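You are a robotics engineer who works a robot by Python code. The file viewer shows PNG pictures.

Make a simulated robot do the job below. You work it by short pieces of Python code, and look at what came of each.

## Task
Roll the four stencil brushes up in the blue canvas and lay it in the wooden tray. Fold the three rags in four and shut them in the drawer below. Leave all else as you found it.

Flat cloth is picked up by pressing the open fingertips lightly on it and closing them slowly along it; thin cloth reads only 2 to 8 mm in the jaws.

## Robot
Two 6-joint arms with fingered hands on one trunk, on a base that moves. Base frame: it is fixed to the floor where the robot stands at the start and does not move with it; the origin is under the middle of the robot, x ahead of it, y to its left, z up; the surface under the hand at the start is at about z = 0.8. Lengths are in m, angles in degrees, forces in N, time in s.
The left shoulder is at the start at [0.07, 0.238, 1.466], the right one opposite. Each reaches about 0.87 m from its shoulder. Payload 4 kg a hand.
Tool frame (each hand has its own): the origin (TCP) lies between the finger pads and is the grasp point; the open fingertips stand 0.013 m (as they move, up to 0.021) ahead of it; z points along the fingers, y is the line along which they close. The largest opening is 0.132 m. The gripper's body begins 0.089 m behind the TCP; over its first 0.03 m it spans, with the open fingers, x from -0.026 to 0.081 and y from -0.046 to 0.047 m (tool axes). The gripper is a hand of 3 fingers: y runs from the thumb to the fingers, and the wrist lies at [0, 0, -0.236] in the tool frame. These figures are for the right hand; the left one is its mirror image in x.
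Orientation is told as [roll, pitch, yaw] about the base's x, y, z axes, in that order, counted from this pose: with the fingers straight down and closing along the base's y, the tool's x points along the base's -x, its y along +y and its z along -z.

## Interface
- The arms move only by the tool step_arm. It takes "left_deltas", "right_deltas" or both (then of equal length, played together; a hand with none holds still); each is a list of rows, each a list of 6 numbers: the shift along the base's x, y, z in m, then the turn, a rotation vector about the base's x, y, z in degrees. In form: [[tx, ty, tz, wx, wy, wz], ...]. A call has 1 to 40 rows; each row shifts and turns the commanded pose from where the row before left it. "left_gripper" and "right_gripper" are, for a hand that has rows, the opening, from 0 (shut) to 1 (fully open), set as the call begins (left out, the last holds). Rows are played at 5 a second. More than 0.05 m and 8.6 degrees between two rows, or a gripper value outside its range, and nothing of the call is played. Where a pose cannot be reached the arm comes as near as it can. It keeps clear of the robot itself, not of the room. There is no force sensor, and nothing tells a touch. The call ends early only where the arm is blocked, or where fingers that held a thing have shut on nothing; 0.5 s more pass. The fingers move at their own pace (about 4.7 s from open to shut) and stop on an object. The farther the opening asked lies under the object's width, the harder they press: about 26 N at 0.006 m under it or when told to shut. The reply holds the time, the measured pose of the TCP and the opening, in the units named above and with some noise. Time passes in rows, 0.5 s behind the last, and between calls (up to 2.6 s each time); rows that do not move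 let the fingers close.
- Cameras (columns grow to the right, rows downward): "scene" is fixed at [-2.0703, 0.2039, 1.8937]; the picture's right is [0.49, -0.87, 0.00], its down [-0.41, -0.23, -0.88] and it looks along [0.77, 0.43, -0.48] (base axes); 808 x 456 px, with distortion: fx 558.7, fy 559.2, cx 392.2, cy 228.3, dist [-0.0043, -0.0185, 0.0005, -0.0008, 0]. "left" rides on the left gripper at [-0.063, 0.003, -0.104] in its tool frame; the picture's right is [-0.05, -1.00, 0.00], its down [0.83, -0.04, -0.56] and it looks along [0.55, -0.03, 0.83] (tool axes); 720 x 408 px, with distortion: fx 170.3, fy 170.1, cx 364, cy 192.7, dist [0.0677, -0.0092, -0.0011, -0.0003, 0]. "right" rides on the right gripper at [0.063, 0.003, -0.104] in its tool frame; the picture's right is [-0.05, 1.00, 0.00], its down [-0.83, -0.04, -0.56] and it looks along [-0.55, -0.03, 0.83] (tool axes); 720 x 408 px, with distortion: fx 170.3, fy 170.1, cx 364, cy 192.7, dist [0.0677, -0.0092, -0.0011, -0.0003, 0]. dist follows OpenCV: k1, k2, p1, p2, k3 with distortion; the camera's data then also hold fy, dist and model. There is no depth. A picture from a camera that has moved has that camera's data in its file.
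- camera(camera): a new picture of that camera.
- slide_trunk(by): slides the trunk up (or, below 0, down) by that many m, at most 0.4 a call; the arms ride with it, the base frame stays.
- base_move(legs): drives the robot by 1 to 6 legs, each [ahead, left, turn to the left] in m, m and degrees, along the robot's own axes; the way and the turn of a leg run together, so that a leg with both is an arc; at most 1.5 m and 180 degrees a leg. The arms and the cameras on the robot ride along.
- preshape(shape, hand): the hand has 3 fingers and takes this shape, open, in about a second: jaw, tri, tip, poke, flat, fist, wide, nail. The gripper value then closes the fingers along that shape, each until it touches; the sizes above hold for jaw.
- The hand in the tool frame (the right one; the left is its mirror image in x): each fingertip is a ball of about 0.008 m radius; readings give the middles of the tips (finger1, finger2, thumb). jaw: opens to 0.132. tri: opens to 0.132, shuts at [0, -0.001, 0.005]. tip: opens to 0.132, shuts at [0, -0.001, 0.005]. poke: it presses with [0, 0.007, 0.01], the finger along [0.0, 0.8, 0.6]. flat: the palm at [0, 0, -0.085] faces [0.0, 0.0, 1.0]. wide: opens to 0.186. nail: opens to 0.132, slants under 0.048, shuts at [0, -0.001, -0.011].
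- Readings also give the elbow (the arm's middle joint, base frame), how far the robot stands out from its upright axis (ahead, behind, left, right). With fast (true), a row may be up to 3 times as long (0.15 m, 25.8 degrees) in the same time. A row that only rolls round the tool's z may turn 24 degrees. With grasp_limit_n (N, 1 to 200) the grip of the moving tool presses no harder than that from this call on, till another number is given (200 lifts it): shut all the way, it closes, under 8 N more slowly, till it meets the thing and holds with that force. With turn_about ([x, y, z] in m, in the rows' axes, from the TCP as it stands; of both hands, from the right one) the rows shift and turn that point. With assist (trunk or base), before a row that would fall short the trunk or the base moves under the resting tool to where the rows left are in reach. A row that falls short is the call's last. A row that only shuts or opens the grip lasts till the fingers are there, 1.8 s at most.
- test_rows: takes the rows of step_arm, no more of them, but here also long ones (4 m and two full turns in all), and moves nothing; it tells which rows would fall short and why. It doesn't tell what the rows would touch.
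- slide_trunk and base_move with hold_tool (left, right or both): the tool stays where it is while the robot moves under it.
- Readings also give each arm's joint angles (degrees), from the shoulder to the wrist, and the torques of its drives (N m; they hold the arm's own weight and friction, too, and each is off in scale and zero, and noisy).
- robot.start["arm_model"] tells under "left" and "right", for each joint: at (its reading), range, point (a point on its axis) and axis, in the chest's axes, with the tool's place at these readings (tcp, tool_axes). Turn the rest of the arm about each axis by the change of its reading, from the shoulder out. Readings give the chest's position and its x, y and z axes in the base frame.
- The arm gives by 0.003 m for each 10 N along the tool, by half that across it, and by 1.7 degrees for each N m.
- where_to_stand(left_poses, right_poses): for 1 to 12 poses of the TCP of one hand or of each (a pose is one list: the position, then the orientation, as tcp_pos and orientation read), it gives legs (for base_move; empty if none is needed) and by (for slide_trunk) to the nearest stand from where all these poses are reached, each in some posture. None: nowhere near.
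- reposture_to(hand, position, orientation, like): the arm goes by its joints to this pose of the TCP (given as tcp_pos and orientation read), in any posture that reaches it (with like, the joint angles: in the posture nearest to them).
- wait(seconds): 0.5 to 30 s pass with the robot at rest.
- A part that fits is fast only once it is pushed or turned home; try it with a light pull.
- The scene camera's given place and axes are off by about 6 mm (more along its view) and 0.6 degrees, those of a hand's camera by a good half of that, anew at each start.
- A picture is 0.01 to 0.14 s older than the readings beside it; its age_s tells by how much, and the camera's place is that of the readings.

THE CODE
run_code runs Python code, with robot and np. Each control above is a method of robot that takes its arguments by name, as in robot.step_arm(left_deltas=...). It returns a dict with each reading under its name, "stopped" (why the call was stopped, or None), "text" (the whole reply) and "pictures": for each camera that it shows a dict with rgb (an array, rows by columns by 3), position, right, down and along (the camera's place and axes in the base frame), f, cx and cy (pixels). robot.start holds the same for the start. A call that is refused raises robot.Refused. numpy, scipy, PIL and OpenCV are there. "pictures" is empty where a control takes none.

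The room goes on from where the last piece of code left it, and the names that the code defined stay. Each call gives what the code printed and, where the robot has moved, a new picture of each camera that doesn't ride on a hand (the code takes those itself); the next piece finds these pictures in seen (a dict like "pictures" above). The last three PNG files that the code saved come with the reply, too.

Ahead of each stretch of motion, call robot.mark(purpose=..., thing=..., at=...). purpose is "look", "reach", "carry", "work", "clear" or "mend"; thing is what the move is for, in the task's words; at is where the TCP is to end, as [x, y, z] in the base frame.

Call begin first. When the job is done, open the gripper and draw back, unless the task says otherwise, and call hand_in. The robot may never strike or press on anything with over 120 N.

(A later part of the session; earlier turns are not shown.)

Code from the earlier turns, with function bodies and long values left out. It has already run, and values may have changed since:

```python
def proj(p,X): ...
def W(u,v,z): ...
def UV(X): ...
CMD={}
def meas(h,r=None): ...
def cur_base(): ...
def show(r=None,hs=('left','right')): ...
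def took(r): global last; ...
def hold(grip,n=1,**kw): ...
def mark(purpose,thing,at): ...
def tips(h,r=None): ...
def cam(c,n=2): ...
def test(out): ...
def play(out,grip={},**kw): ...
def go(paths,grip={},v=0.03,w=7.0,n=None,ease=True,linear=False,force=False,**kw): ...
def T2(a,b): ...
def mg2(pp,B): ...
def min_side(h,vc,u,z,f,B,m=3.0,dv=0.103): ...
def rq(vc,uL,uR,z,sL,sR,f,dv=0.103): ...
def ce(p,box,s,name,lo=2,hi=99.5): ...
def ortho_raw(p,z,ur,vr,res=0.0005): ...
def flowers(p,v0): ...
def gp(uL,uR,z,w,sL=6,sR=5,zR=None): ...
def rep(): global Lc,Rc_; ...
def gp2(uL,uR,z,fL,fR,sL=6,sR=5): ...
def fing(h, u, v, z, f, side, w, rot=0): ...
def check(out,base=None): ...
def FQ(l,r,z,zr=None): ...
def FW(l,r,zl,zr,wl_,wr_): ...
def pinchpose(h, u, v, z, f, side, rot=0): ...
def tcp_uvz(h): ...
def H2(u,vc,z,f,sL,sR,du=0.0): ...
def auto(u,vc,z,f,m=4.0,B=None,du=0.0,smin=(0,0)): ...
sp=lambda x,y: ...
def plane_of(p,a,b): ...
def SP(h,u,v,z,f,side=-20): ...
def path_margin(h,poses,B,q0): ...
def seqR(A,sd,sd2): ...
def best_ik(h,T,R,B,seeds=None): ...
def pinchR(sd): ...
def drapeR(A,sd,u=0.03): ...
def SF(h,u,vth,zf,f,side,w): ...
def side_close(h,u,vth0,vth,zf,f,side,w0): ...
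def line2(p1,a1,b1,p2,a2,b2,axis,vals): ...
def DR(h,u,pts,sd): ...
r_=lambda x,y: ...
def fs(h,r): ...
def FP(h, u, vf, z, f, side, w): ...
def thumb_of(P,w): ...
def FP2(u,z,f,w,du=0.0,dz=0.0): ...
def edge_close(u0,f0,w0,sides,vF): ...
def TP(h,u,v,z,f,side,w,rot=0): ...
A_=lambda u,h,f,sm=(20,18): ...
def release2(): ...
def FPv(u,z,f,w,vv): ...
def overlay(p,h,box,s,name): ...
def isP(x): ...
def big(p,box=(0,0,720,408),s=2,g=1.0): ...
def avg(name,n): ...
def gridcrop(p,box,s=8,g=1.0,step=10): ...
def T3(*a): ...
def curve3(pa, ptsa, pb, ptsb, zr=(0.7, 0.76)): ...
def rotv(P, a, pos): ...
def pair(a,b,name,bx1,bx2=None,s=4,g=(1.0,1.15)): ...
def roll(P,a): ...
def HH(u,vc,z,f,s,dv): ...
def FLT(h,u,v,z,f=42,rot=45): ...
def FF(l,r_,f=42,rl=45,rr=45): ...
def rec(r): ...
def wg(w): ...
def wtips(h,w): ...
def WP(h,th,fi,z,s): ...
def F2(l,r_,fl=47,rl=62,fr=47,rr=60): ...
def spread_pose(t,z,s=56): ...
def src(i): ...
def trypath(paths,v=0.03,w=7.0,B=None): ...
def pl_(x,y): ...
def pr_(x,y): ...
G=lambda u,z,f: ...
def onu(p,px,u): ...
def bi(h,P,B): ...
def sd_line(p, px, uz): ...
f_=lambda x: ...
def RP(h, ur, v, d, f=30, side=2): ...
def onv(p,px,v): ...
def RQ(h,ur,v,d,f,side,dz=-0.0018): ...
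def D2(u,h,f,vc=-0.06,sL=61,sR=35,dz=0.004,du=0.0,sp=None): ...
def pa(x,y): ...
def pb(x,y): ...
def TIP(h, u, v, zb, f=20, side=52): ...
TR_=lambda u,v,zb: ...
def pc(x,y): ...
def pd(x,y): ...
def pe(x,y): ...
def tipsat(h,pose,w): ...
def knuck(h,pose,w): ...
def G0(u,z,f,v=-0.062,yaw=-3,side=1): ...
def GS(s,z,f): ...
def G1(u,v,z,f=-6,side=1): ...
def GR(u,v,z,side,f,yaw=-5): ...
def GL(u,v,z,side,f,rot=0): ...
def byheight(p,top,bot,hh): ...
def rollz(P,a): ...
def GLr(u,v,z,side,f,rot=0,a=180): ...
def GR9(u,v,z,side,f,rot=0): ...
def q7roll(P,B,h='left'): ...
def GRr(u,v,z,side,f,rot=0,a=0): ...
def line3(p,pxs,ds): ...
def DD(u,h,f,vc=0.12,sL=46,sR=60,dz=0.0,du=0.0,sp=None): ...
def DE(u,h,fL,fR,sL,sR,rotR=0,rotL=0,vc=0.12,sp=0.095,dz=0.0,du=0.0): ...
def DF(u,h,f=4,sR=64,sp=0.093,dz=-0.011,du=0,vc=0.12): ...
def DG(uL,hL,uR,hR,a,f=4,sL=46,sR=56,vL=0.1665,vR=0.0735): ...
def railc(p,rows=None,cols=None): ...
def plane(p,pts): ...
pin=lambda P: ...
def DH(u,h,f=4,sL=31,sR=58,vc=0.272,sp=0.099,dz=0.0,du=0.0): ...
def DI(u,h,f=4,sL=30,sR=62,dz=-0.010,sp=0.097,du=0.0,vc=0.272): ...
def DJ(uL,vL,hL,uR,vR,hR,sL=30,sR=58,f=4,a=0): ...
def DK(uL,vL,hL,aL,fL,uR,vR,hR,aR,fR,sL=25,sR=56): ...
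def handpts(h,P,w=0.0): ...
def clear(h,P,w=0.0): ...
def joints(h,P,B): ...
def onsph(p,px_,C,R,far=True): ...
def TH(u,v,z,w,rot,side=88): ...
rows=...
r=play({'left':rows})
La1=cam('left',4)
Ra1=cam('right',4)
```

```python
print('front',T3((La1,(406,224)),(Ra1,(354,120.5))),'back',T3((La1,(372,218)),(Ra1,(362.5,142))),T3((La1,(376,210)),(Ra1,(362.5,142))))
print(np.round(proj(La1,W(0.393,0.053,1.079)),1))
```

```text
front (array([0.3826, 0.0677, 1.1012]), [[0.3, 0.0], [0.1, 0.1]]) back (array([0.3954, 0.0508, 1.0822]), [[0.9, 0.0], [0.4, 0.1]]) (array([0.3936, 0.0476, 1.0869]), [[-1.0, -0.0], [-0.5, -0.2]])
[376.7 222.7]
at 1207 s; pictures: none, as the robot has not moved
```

```python
rows=[TH(0.379,0.030-0.018*t,1.089-0.010*t,0.018,-12,72+20*t) for t in (0.12,0.3,0.5,0.7,0.88,1.0)]
check({'left':rows})
r=play({'left':rows}); show(r,['left']); print(tips('left'))
took(robot.wait(seconds=0.5))
La1=cam('left',4); Ra1=cam('right',4)
gridcrop(La1,(280,80,430,240),6.2,1.1,10).save('a.png'); gridcrop(Ra1,(300,100,400,190),10,1.0,10).save('b.png')
```

```text
check left rows 6 min margin 8.8 at 3 worst err 0.0186 q end [ 42.  -3.   0.  23.  85. -97. -25.]
SHORT ['left hand out of reach, approached as far as the arm can: row 5 (row 5: the arm is stretched; short by 0.004 m and 4.0 degrees)']
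t 1209.1 stopped short base [-0.1521, 0.0605, -4.8] chest z 1.4597
left uvz [0.3993 0.0192 1.0822] err mm [0. 0. 0.] rot err [0. 0. 0.] w 0.0165 q [50.9, -2.9, 0.0, 11.1, 78.9, -94.9, -29.0] tq [16.55, -1.32, 0.33, 4.64, 0.75, -0.48, 0.13]
[[0.4144 0.0091 1.0938]
 [0.4147 0.0106 1.0701]
 [0.3811 0.0181 1.0817]]
at 1210 s; pictures: scene, a.png, b.png
```

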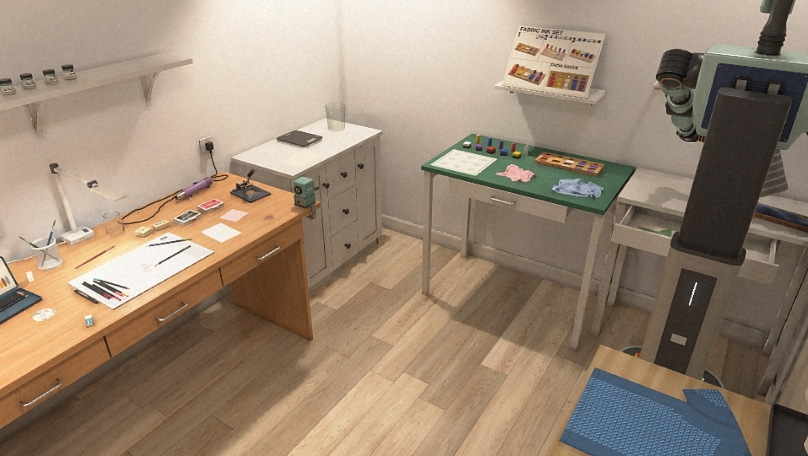

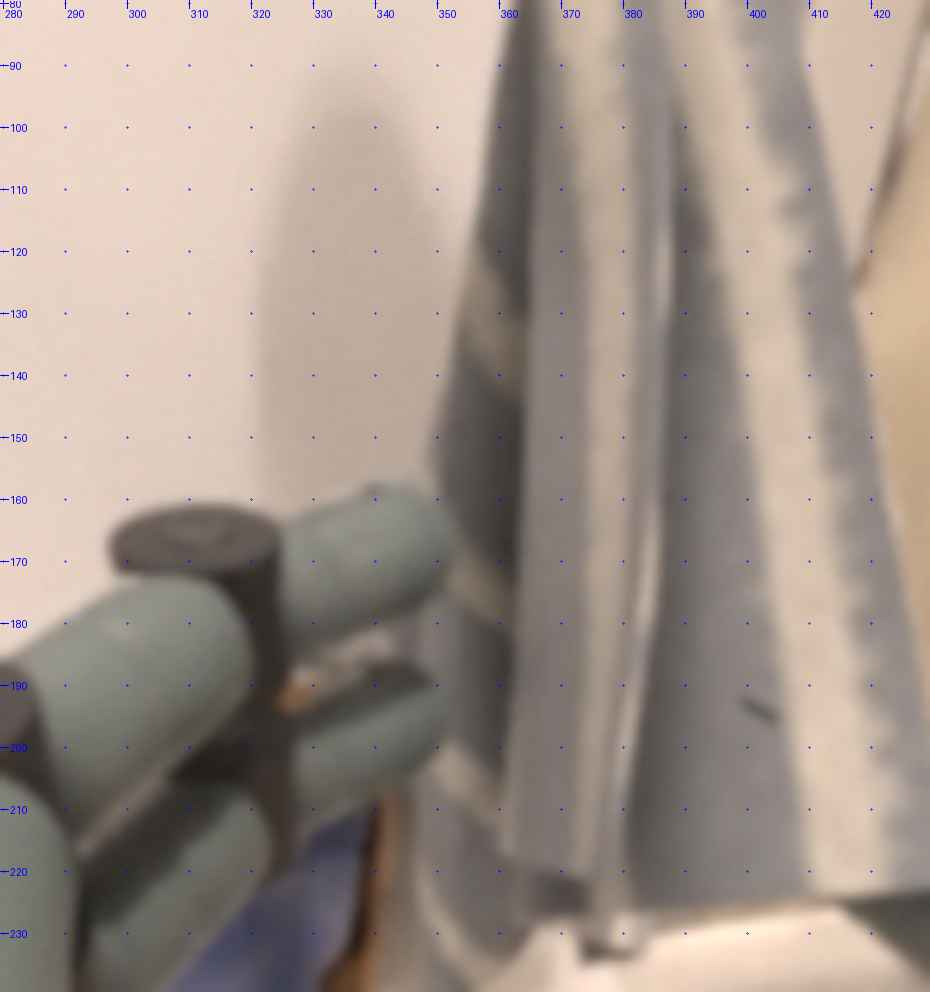

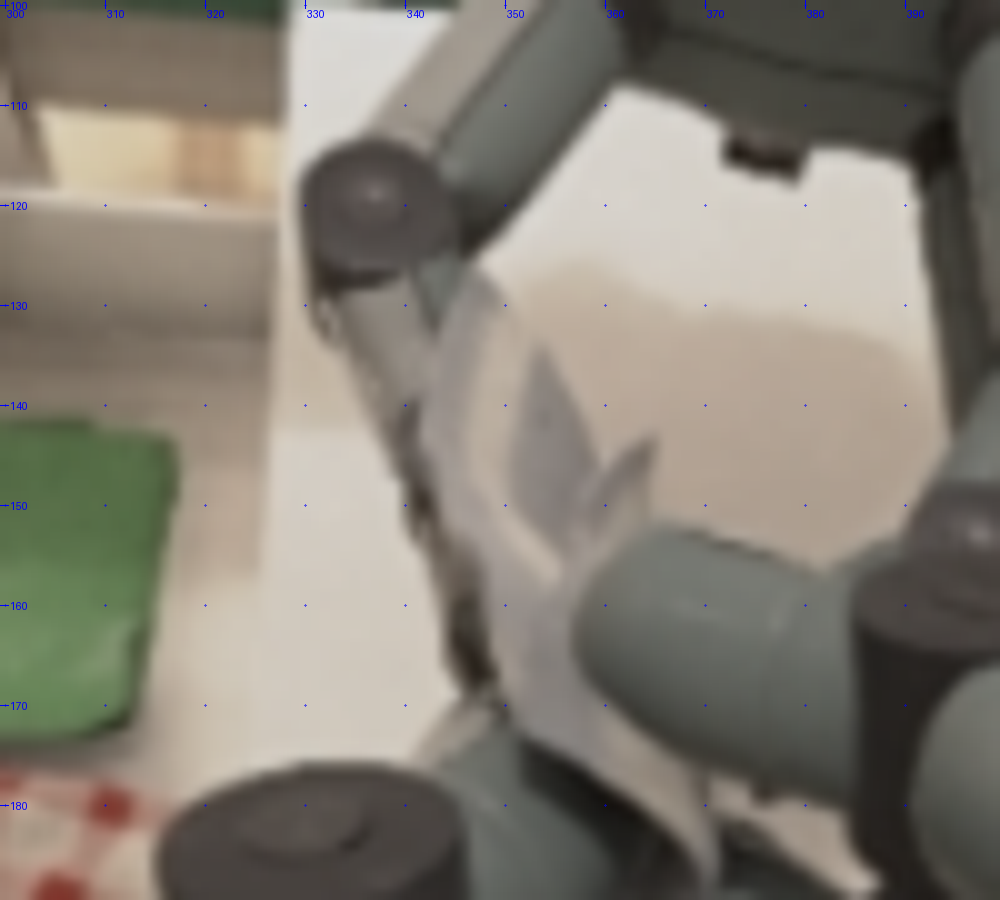

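```python
S=cam('scene',10); gridcrop(S,(745,120,808,215),11,1.3,10).save('a.png')
gridcrop(La1,(300,150,450,320),6,1.15,10).save('b.png'); gridcrop(Ra1,(300,170,400,320),7,1.0,10).save('c.png')
print(np.round(proj(S,W(0.385,-0.039,1.159))),np.round(proj(S,W(0.385,-0.11,0.95))),np.round(proj(S,W(0.385,0.0,0.91))))
```

```text
[769. 135.] [773. 189.] [739. 191.]
at 1210 s; pictures: a.png, b.png, c.png
```

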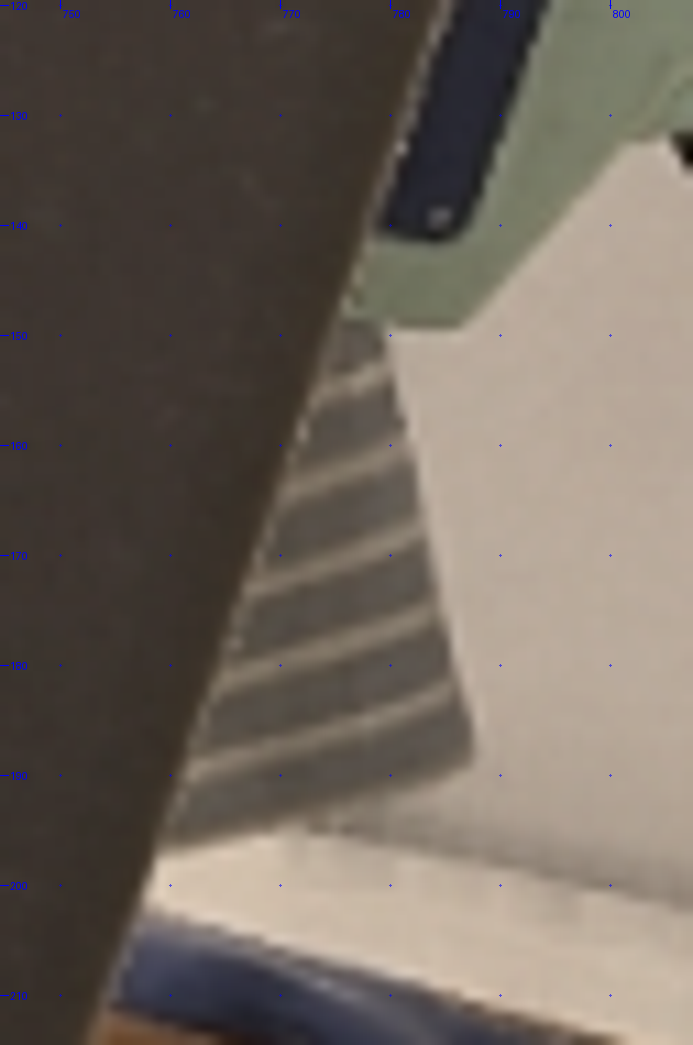

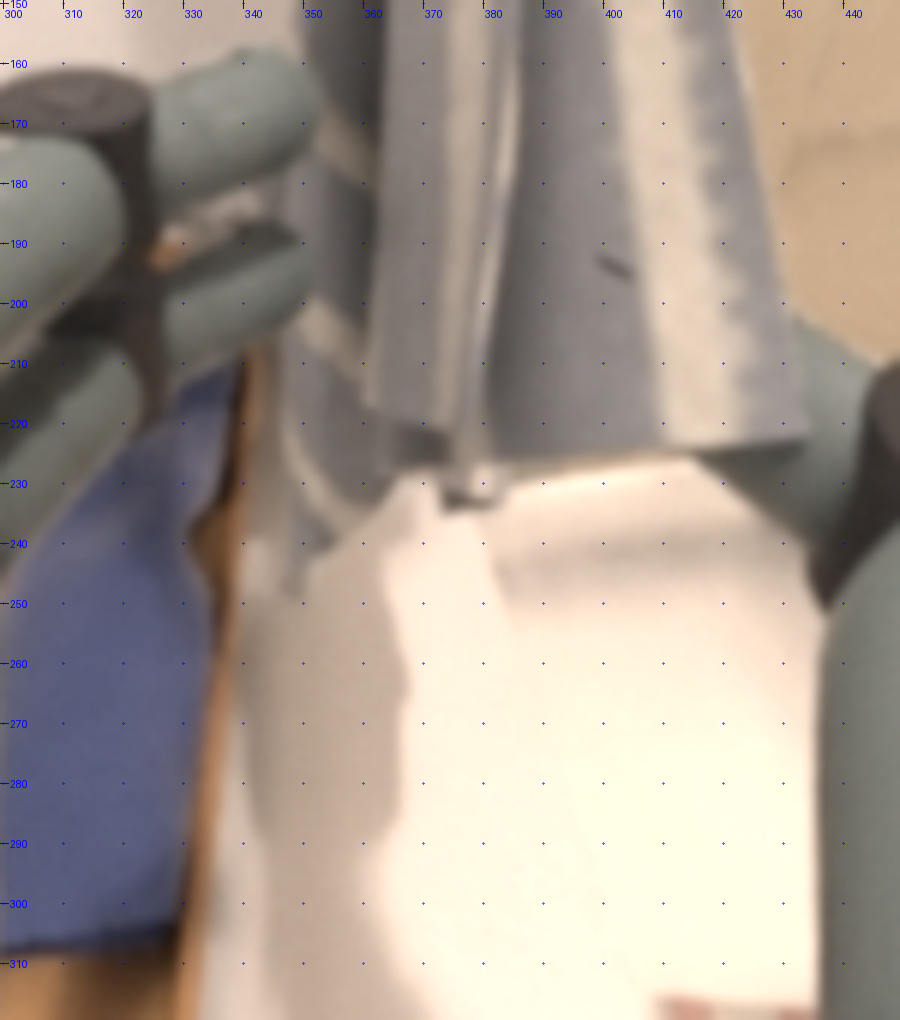

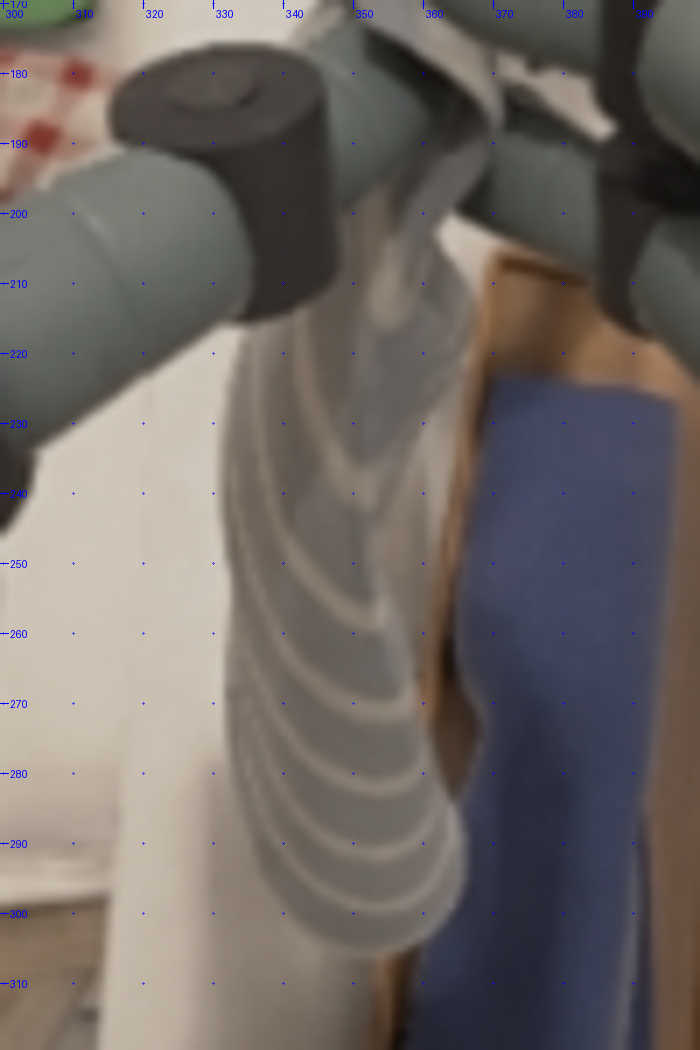

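```python
mark('mend','grey striped rag: its two corners hang 2.5 cm apart',W(0.393,0.008,1.06))
P1=GL(0.394,0.028,1.083,84,0,2); P2=GL(0.394,0.008,1.059,86,0,4)
print(joints('left',P1,cur_base()),joints('left',P2,cur_base()))
go({'left':[P1]},v=0.01,w=4)
hold({'left':0.0},n=1,grasp_limit_n=10); print(tips('left'))
La1=cam('left',3); Ra1=cam('right',3)
go({'left':[P2]},v=0.007,w=4)
Lc=cam('left',3); Rc_=cam('right',3)
pair(La1,Lc,'a.png',(290,80,450,270),s=5,g=(1.1,1.1)); pair(Ra1,Rc_,'b.png',(300,100,400,220),s=7,g=(1.0,1.0))
```

```text
(np.float64(9.0), [25, -2, 0, 57, 83, -86, -8], np.float64(0.208), np.float64(0.286)) (np.float64(7.3), [25, -4, 0, 50, 84, -82, -14], np.float64(0.188), np.float64(0.286))
check left rows 6 min margin 9.0 at 5 worst err 0.0001 q end [ 25.  -2.   0.  57.  83. -86.  -8.]
t 1211.2 stopped None base [-0.1521, 0.0605, -4.8] chest z 1.4603
left uvz [0.3922 0.0283 1.0836] err mm [-1.8  0.3  0.6] rot err [ 0.1  0.2 -0.2] w 0.0165 q [24.2, -2.1, 0.0, 58.4, 82.5, -85.9, -7.0] tq [14.25, -0.74, 0.39, 5.44, 1.01, -0.09, 0.03]
t 1212.7 stopped None base [-0.1521, 0.0605, -4.8] chest z 1.4603
left uvz [0.3926 0.0283 1.0839] err mm [-1.4  0.3  0.9] rot err [-0.   0.2  0.3] w 0.0 q [23.8, -2.1, 0.0, 59.1, 82.6, -85.4, -6.7] tq [13.25, -1.09, 0.35, 5.29, 0.91, -0.15, 0.09]
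[[0.4004 0.0206 1.0947]
 [0.3996 0.023  1.0721]
 [0.3843 0.0218 1.0825]]
check left rows 7 min margin 7.3 at 6 worst err 0.0001 q end [ 25.  -4.   0.  50.  84. -82. -14.]
t 1214.8 stopped None base [-0.1521, 0.0605, -4.8] chest z 1.4603
left uvz [0.3921 0.0064 1.0627] err mm [-1.9 -1.6  3.7] rot err [-0.4 -0.2  0.1] w 0.0 q [24.3, -4.2, 0.0, 52.2, 84.2, -82.1, -13.4] tq [10.94, 0.54, 0.31, 3.43, -0.29, 0.22, 0.05]
at 1215 s; pictures: scene, a.png, b.png
```

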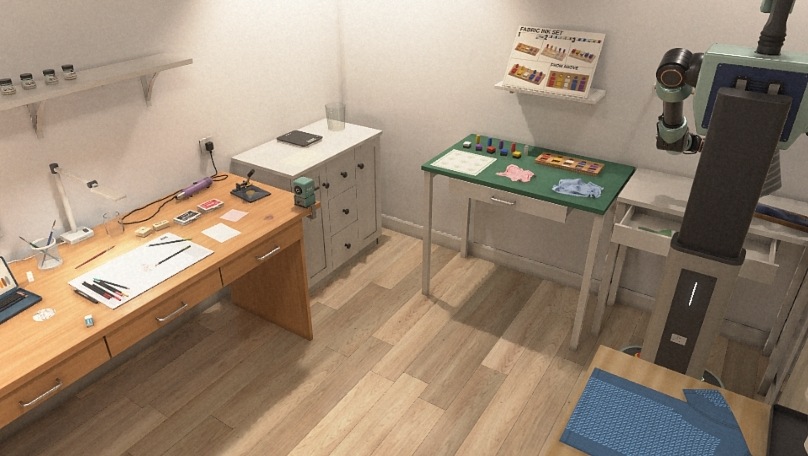

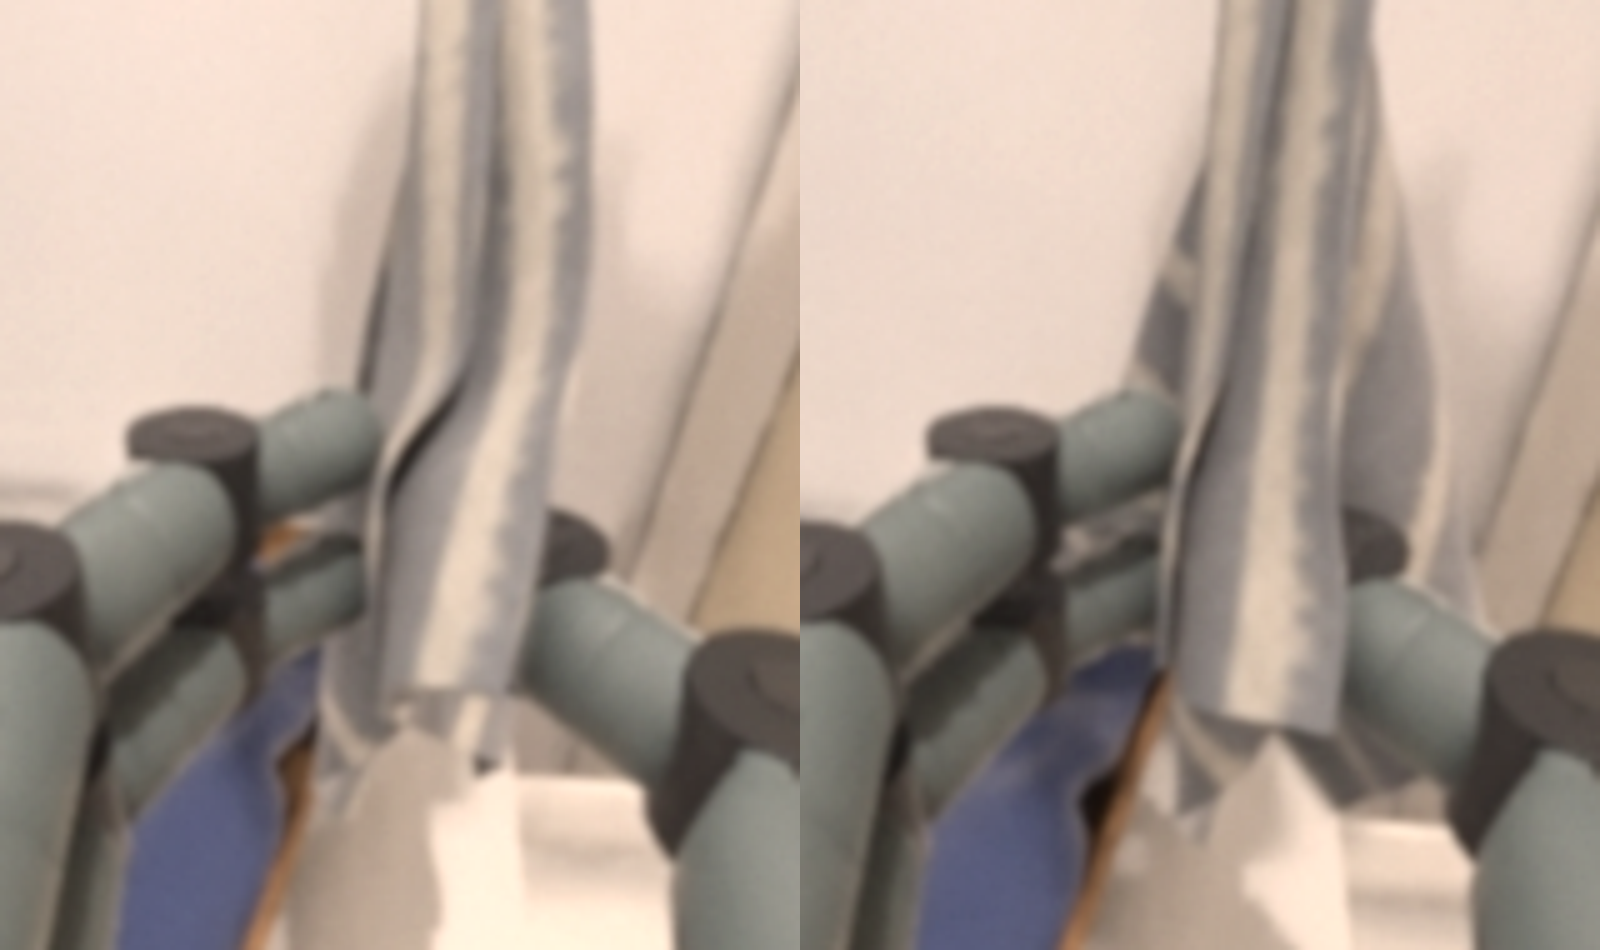

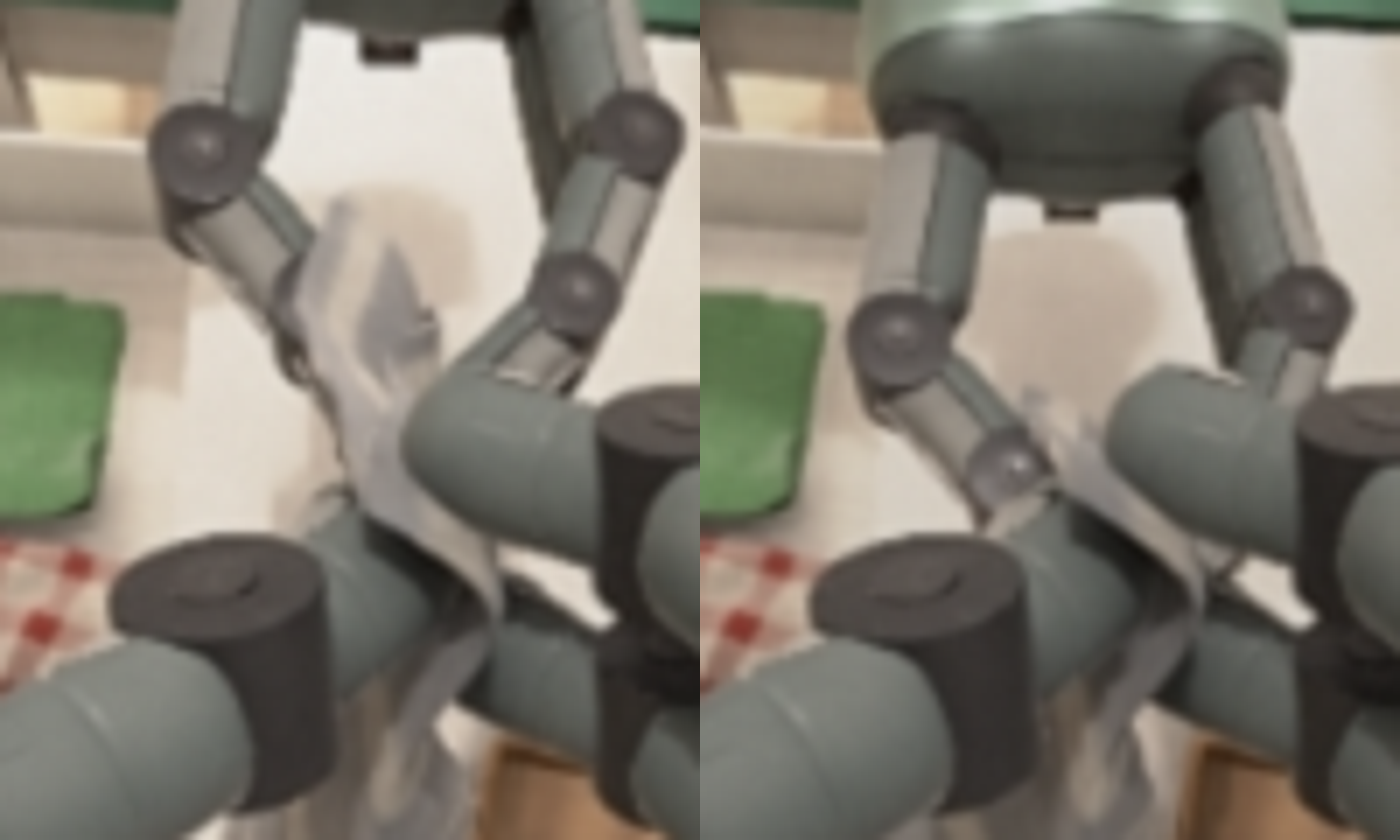

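```python
P3=GL(0.394,0.006,1.069,86,0,4)
go({'left':[P3]},v=0.007,w=4)
hold({'left':0.016},n=1); print(tips('left'))
took(robot.wait(seconds=0.5)); show()
Lc=cam('left',4); Rc_=cam('right',4)
gridcrop(Lc,(290,70,450,280),5,1.1,10).save('a.png'); gridcrop(Rc_,(300,100,400,220),8,1.0,10).save('b.png')
```

```text
check left rows 2 min margin 6.7 at 1 worst err 0.0000 q end [ 24.  -4.   0.  53.  84. -82. -12.]
t 1218.6 stopped None base [-0.1521, 0.0605, -4.8] chest z 1.4603
left uvz [0.3925 0.0062 1.0696] err mm [-1.5  0.2  0.6] rot err [ 0.  -0.1  0.1] w 0.0 q [23.7, -4.4, 0.0, 54.8, 83.4, -82.2, -11.3] tq [12.34, -1.62, 0.28, 5.41, 0.79, -0.29, 0.13]
t 1220.0 stopped None base [-0.1521, 0.0605, -4.8] chest z 1.4603
left uvz [0.3922 0.0061 1.0702] err mm [-1.8  0.1  1.2] rot err [ 0.  -0.1  0.2] w 0.0134 q [23.6, -4.4, 0.0, 55.0, 83.4, -82.2, -11.1] tq [12.97, -1.93, 0.37, 5.39, 0.89, -0.22, 0.09]
[[0.4051 0.002  1.0816]
 [0.4048 0.0036 1.0582]
 [0.38   0.0029 1.0703]]
t 1220.5 stopped None base [-0.1521, 0.0605, -4.8] chest z 1.4603
left uvz [0.3923 0.0061 1.0702] err mm [-1.7  0.1  1.2] rot err [ 0.  -0.1  0.2] w 0.0118 q [23.6, -4.4, 0.0, 55.0, 83.4, -82.2, -11.1] tq [12.93, -1.67, 0.35, 5.39, 0.89, -0.23, 0.09]
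right uvz [ 0.3845 -0.0441  1.1609] err mm [-0.5  0.9  0.9] rot err [-0.1 -0.1  0.1] w 0.0 q [23.5, 7.6, 0.0, 93.2, 64.0, -100.0, 14.4] tq [13.7, 1.42, -0.17, 6.36, 0.72, 0.35, 0.02]
at 1221 s; pictures: scene, a.png, b.png
```

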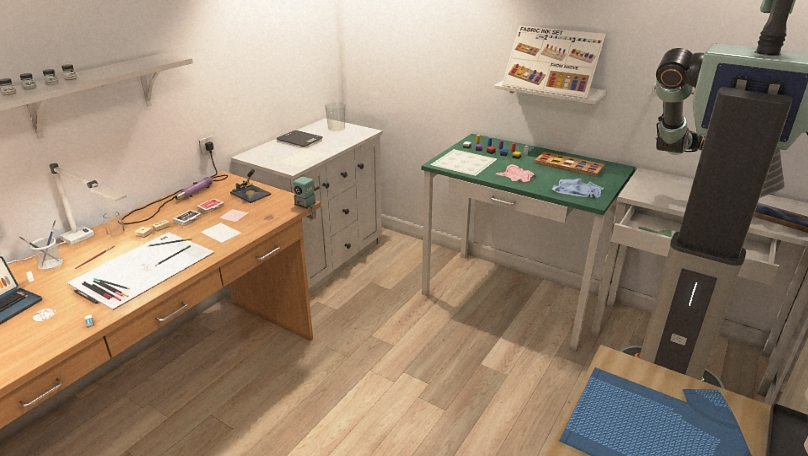

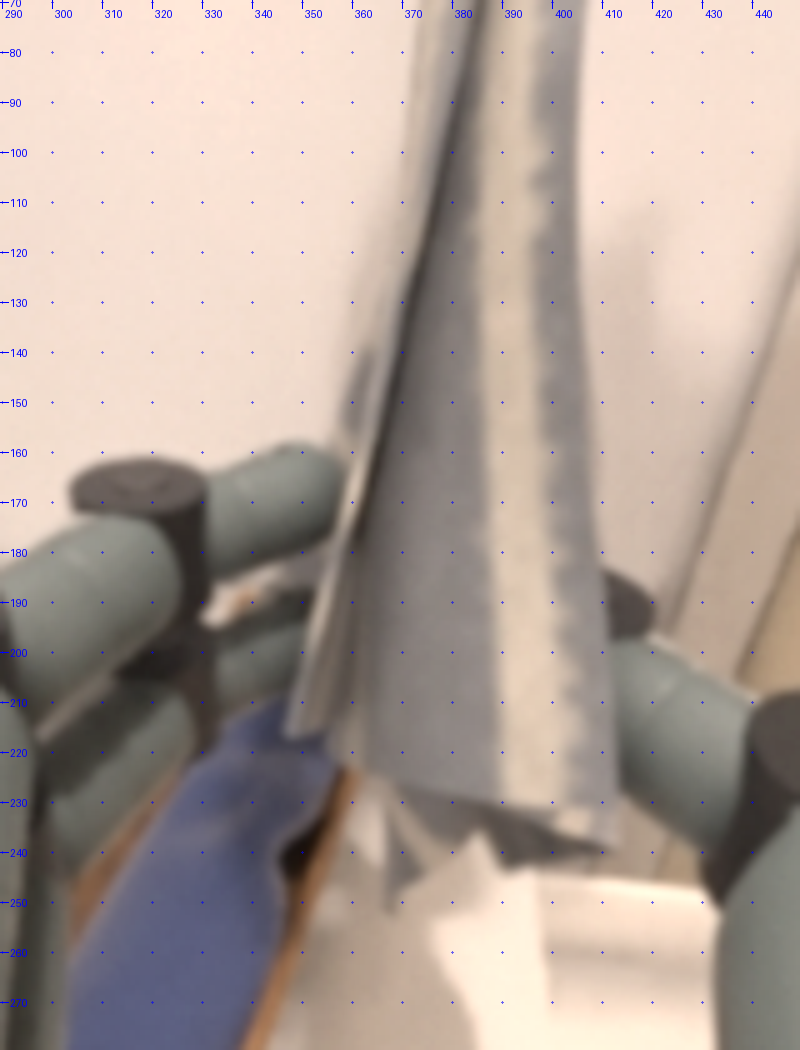

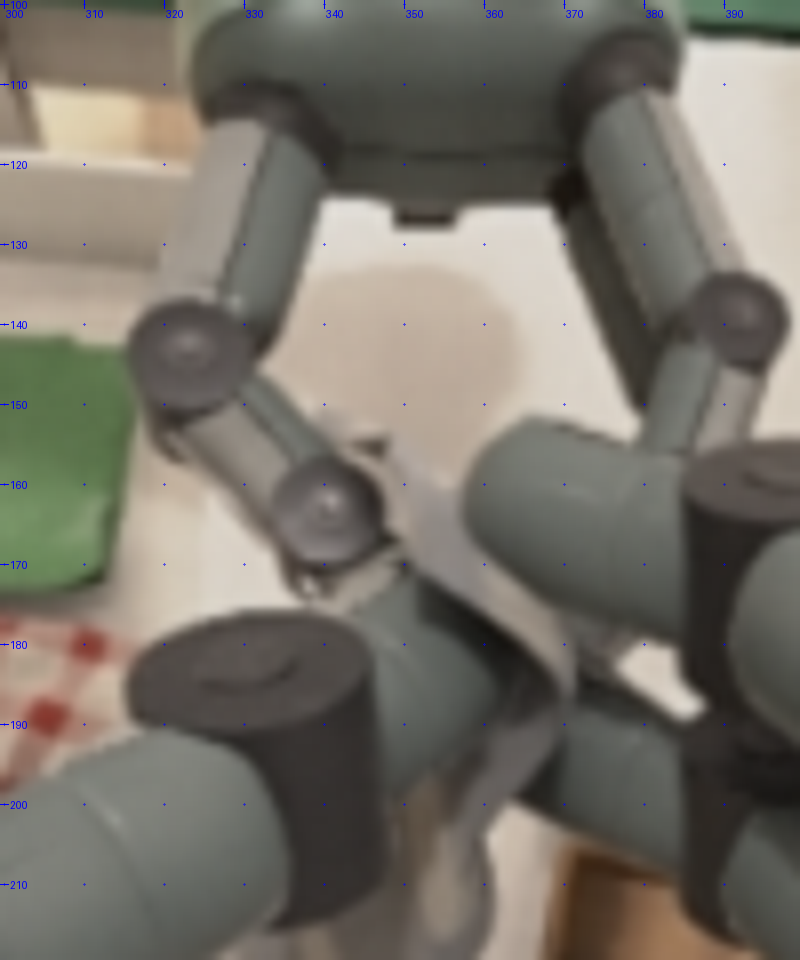

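```python
Pn=pin(meas('right'))
F=T3((Lc,(413,232)),(Rc_,(341,153))); print('front',F,np.linalg.norm(W(*F[0])-Pn).round(4))
for R_ in (0.117,0.12,0.123,0.126):
    for far in (False,True):
        X=onsph(Lc,(346.5,216.5),Pn,R_,far); print(R_,far,None if X is None else (UV(X).round(4),np.round(proj(Rc_,X),1)))
for u_ in (0.392,0.395,0.398): print(onu(Lc,(346.5,216.5),u_).round(4))
print(np.linalg.norm(W(0.3954,0.0508,1.0822)-Pn),np.linalg.norm(W(0.3826,0.0677,1.1012)-Pn))
```

```text
front (array([0.3651, 0.0415, 1.0693]), [[-2.8, -0.4], [-1.0, -0.3]]) 0.1221
0.117 False (array([0.3976, 0.0529, 1.088 ]), array([365. , 138.1]))
0.117 True (array([0.4005, 0.036 , 1.0705]), array([365.9, 156.8]))
0.12 False (array([0.3955, 0.0646, 1.1003]), array([364.4, 123.8]))
0.12 True (array([0.4025, 0.0243, 1.0583]), array([366.5, 168.8]))
0.123 False (array([0.3943, 0.0719, 1.1078]), array([363.9, 114.5]))
0.123 True (array([0.4038, 0.017 , 1.0507]), array([366.8, 175.8]))
0.126 False (array([0.3933, 0.0777, 1.1139]), array([363.5, 106.6]))
0.126 True (array([0.4048, 0.0112, 1.0447]), array([367.1, 181.3]))
[0.392  0.0851 1.1216]
[0.395  0.0678 1.1035]
[0.398  0.0505 1.0855]
0.11878481611813847 0.12181470446342064
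at 1221 s; pictures: none, as the robot has not moved
```

```python
w0=0.012; tp=UV(CMD['left'][0]+CMD['left'][1]@np.array([0,-(w0/2+0.0095),0.0045])); print(tp)
rows=[TH(tp[0]-0.001*k,tp[1],tp[2],w0+0.0056*k,4,86) for k in (1,2,3,4,5)]
r=play({'left':rows},{'left':0.04}); show(r,['left']); print(tips('left'))
took(robot.wait(seconds=0.5))
Lc=cam('left',4); Rc_=cam('right',4)
gridcrop(Lc,(290,70,460,280),5,1.1,10).save('a.png'); gridcrop(Rc_,(300,100,400,220),8,1.0,10).save('b.png')
```

```text
[0.3789 0.0004 1.0687]
t 1224.0 stopped None base [-0.1521, 0.0605, -4.8] chest z 1.4603
left uvz [0.4006 0.0076 1.0697] err mm [-2.4  0.6  0.7] rot err [ 0.  -0.1  0.1] w 0.04 q [25.6, -4.1, 0.0, 51.8, 83.9, -82.1, -12.3] tq [12.96, -1.3, 0.33, 5.58, 0.98, -0.3, 0.11]
[[0.4286 0.0042 1.082 ]
 [0.4292 0.0053 1.0582]
 [0.3712 0.0015 1.0694]]
at 1225 s; pictures: scene, a.png, b.png
```

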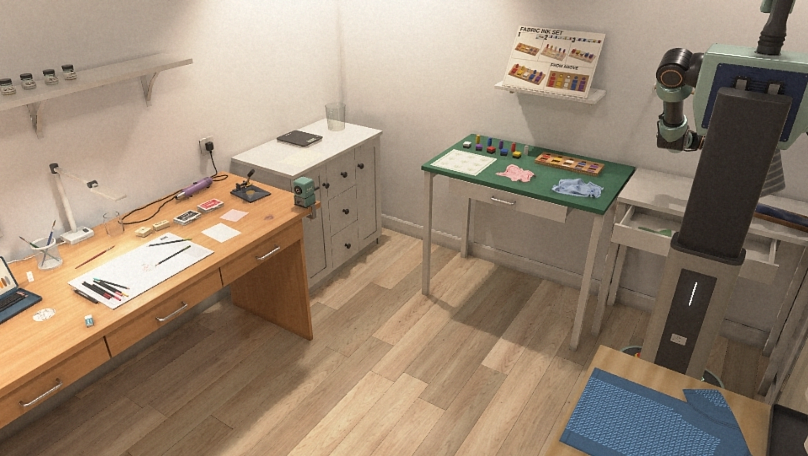

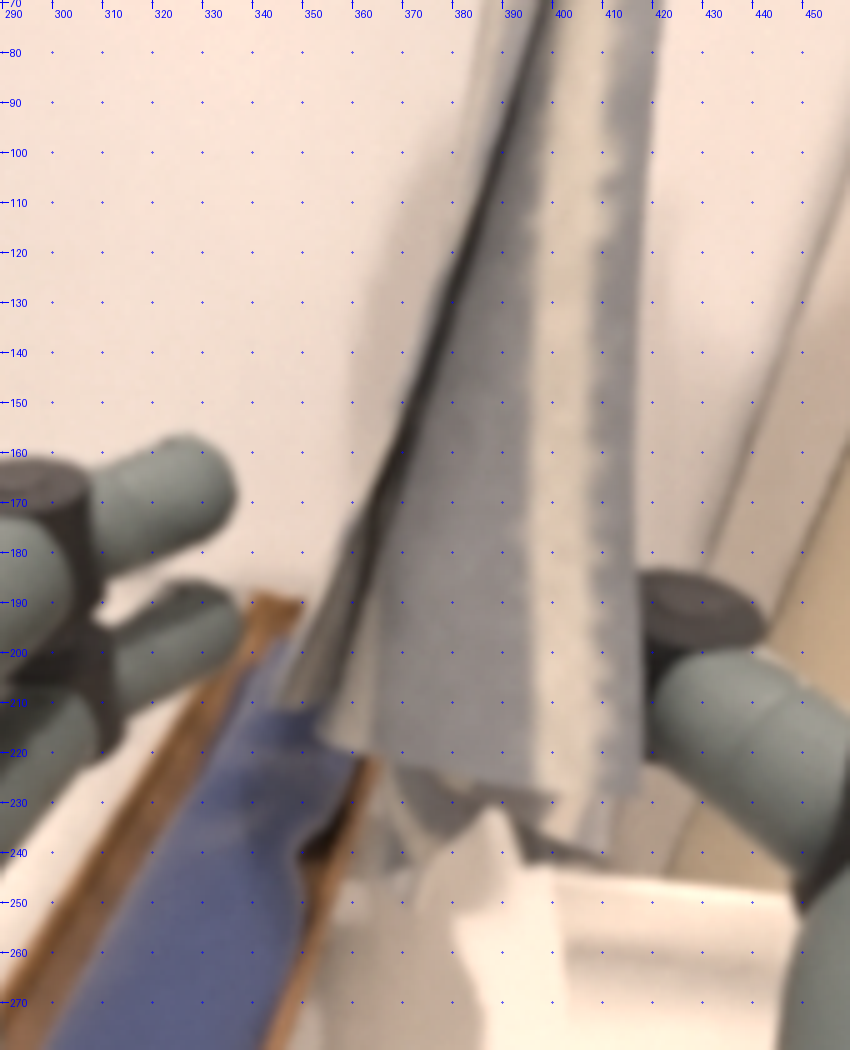

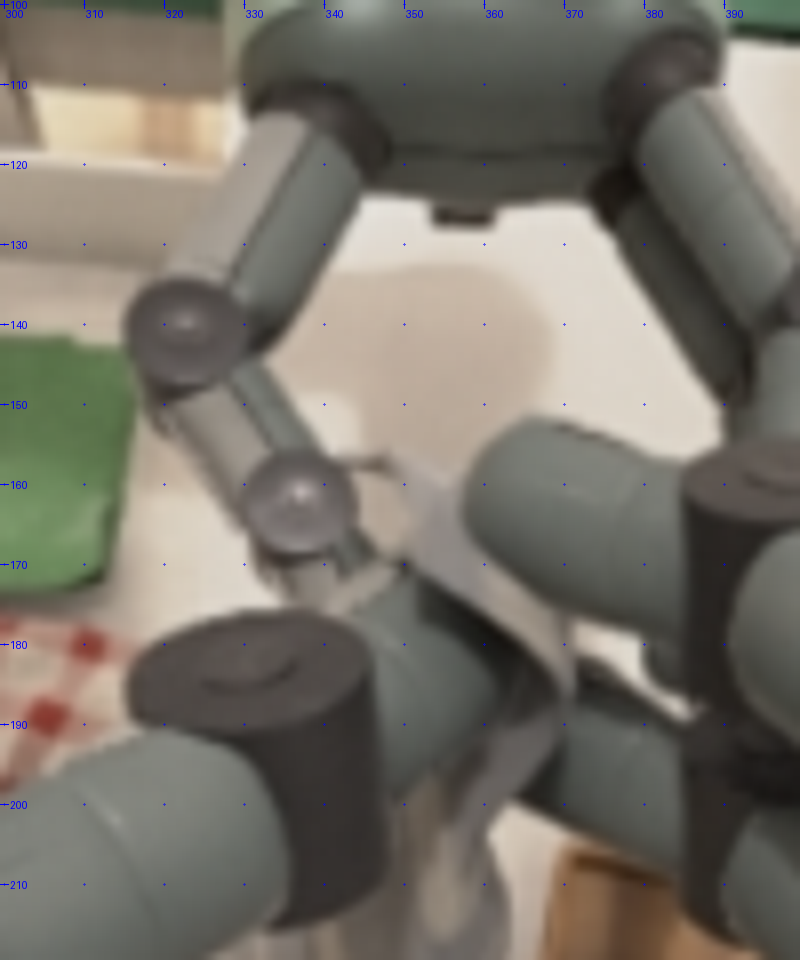

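```python
Pn=pin(meas('right'))
for px_,R_ in [((417,228.5),0.121),((353,217),0.122),((344,211),0.119),((385,225),0.119)]:
    X=onsph(Lc,px_,Pn,R_,True); print(px_,UV(X).round(4),np.round(proj(Rc_,X),1))
for px_,R_ in [((417,190),0.10),((417,170),0.09)]:
    X=onsph(Lc,px_,Pn,R_,True); print(px_,None if X is None else (UV(X).round(4),np.round(proj(Rc_,X),1)))
print(T3((Lc,(417,200)),(Rc_,(342.5,157))))
for rot in (18,22,26): print(rot,joints('left',TH(0.369,0.019,1.077,0.023,rot,86),cur_base()))
```

```text
(417, 228.5) [0.3699 0.0417 1.0701] [343.5 152.4]
(353, 217) [0.4065 0.0255 1.0574] [369.1 168.5]
(344, 211) [0.4123 0.0266 1.0633] [373.8 165.8]
Traceback (most recent call last):
  File "code507", line 3, in <module>
    X=onsph(Lc,px_,Pn,R_,True); print(px_,UV(X).round(4),np.round(proj(Rc_,X),1))
                                          ~~^^^
  File "code8", line 5, in UV
    def UV(X): return RW.T@np.array(X,float)
                      ~~~~^~~~~~~~~~~~~~~~~~
ValueError: matmul: Input operand 1 does not have enough dimensions (has 0, gufunc core with signature (n?,k),(k,m?)->(n?,m?) requires 1)
at 1225 s; pictures: none, as the robot has not moved
```

```python
wp=[TH(0.375,0.010,1.074,0.04,13,86),TH(0.379,0.022,1.080,0.04,22,86)]
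print([joints('left',p,cur_base()) for p in wp])
go({'left':wp},v=0.007,w=4.5); print(tips('left'))
Lc=cam('left',4); Rc_=cam('right',4)
gridcrop(Lc,(290,90,460,260),5.5,1.1,10).save('a.png'); gridcrop(Rc_,(300,100,410,200),8,1.0,10).save('b.png')
```

```text
[(np.float64(5.8), [17, -4, 0, 64, 85, -74, -7], np.float64(0.197), np.float64(0.286)), (np.float64(6.0), [10, -4, 0, 75, 84, -66, -3], np.float64(0.205), np.float64(0.286))]
check left rows 7 min margin 5.8 at 2 worst err 0.0001 q end [ 10.  -4.   0.  75.  84. -66.  -3.]
t 1227.1 stopped None base [-0.1521, 0.0605, -4.8] chest z 1.4603
left uvz [0.4021 0.0386 1.0807] err mm [-2.5  1.3  0.4] rot err [-0.1  0.1  0.3] w 0.04 q [9.6, -3.4, 0.0, 76.5, 84.0, -66.2, -2.5] tq [10.35, -1.82, 0.32, 6.13, 0.83, -0.05, 0.12]
[[0.4298 0.0441 1.0929]
 [0.43   0.0453 1.0691]
 [0.3762 0.0236 1.0805]]
at 1227 s; pictures: scene, a.png, b.png
```

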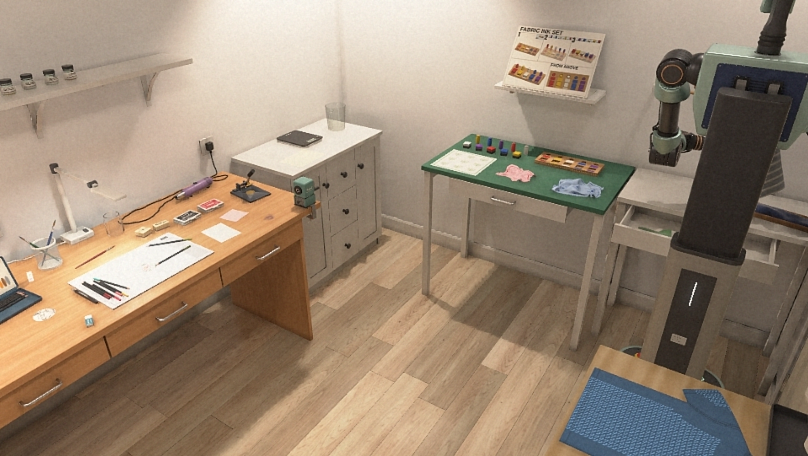

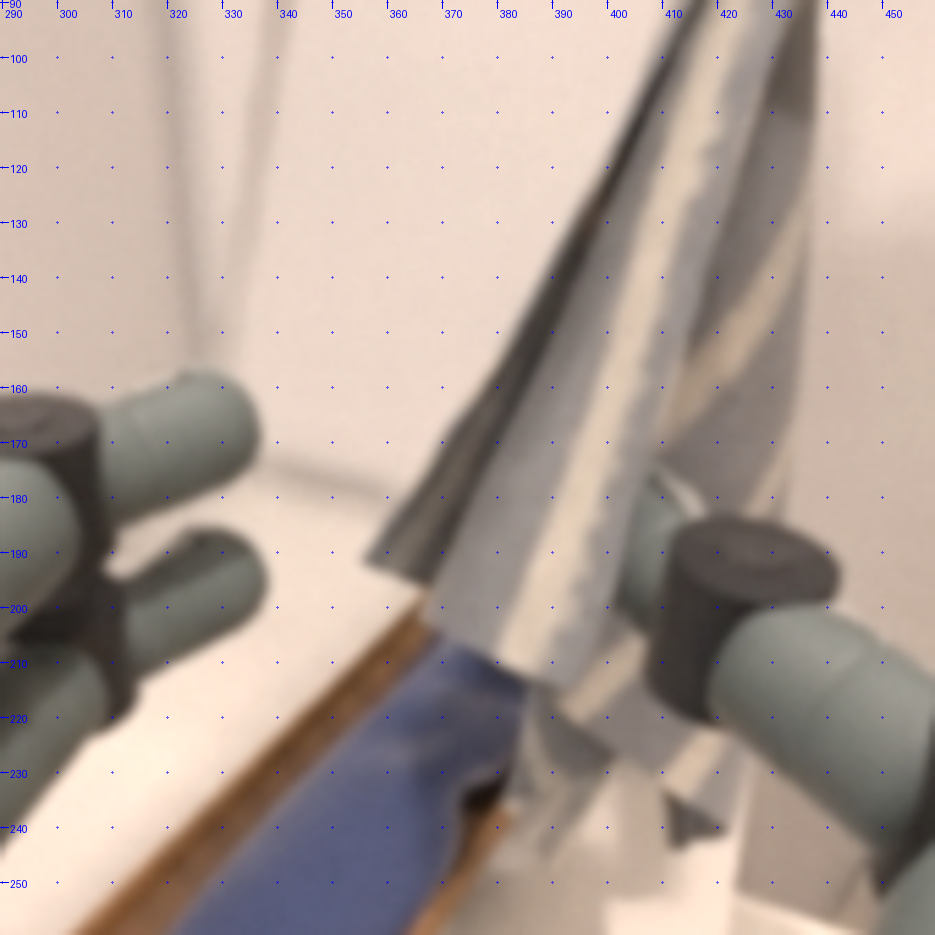

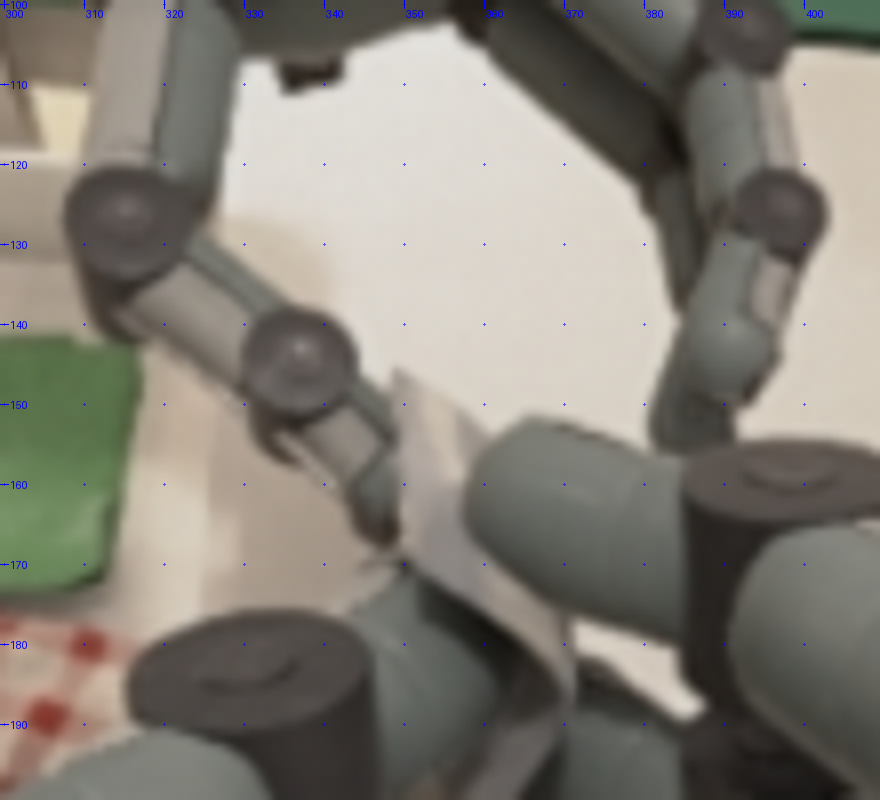

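```python
F=T3((Lc,(393.5,214.5)),(Rc_,(349,145.5))); print('front',F,np.linalg.norm(W(*F[0])-Pn).round(4))
for u_ in (0.408,0.412,0.416,0.42):
    X=onu(Lc,(355.5,191.5),u_); print(X.round(4),np.linalg.norm(W(*X)-Pn).round(4),np.round(proj(Rc_,W(*X)),1))
print(np.round(proj(Lc,W(0.4123,0.0266,1.0633)),1),np.round(proj(Lc,W(0.4065,0.0255,1.0574)),1))
```

```text
front (array([0.3774, 0.0499, 1.0749]), [[0.0, 0.0], [0.0, -0.0]]) 0.1227
[0.408  0.0415 1.0771] 0.1172 [371.7 150.8]
[0.412  0.0325 1.0696] 0.1176 [374.  159.8]
[0.416  0.0235 1.062 ] 0.1193 [376.2 168.4]
[0.42   0.0145 1.0544] 0.1222 [378.3 176.6]
[358.  193.5] [364.5 200.1]
at 1227 s; pictures: none, as the robot has not moved
```

```python
rows=[TH(0.379+0.003*k/7,0.022+0.003*k/7,1.080,max(0.04-0.0057*k,0.0),22,86) for k in range(1,8)]
check({'left':rows})
r=play({'left':rows},{'left':0.0},grasp_limit_n=8); show(r,['left']); print(tips('left'))
La1=cam('left',3)
Pp=UV(pin(CMD['left'])); print(Pp,np.linalg.norm(W(*Pp)-Pn))
P4=GL(0.352,0.034,1.092,86,0,12); print(np.linalg.norm(pin(P4)-Pn),joints('left',P4,cur_base()))
go({'left':[GL(0.372,0.034,1.085,86,0,17),P4]},v=0.009,w=4)
took(robot.wait(seconds=0.5))
Lc=cam('left',4); Rc_=cam('right',4)
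pair(La1,Lc,'a.png',(280,80,440,260),s=5,g=(1.1,1.1)); gridcrop(Rc_,(290,100,410,220),8,1.0,10).save('b.png')
```

```text
check left rows 7 min margin 5.2 at 6 worst err 0.0001 q end [  7.  -4.   0.  79.  83. -66.  -3.]
t 1228.9 stopped None base [-0.1521, 0.0605, -4.8] chest z 1.4603
left uvz [0.3862 0.0335 1.0811] err mm [-3.   0.8  0.8] rot err [-0.1  0.2  0.3] w 0.0 q [6.6, -4.3, 0.0, 80.1, 82.8, -66.3, -1.8] tq [9.83, -1.86, 0.32, 5.56, 0.9, -0.12, 0.05]
[[0.3954 0.0301 1.0922]
 [0.3948 0.0318 1.0694]
 [0.3819 0.0259 1.0803]]
[0.391  0.0281 1.08  ] 0.1038102868959337
0.10102628841935257 (np.float64(6.9), [7, -3, 0, 81, 84, -77, -1], np.float64(0.211), np.float64(0.286))
check left rows 7 min margin 5.3 at 0 worst err 0.0001 q end [  7.  -3.   0.  81.  84. -77.  -1.]
t 1230.9 stopped None base [-0.1521, 0.0605, -4.8] chest z 1.4603
left uvz [0.3492 0.035  1.0927] err mm [-2.8  1.   0.7] rot err [-0.3  0.2  0.1] w 0.0 q [6.9, -2.4, 0.0, 81.9, 84.0, -77.0, -0.3] tq [9.69, -0.72, 0.39, 5.46, 0.98, -0.16, 0.03]
at 1232 s; pictures: scene, a.png, b.png
```

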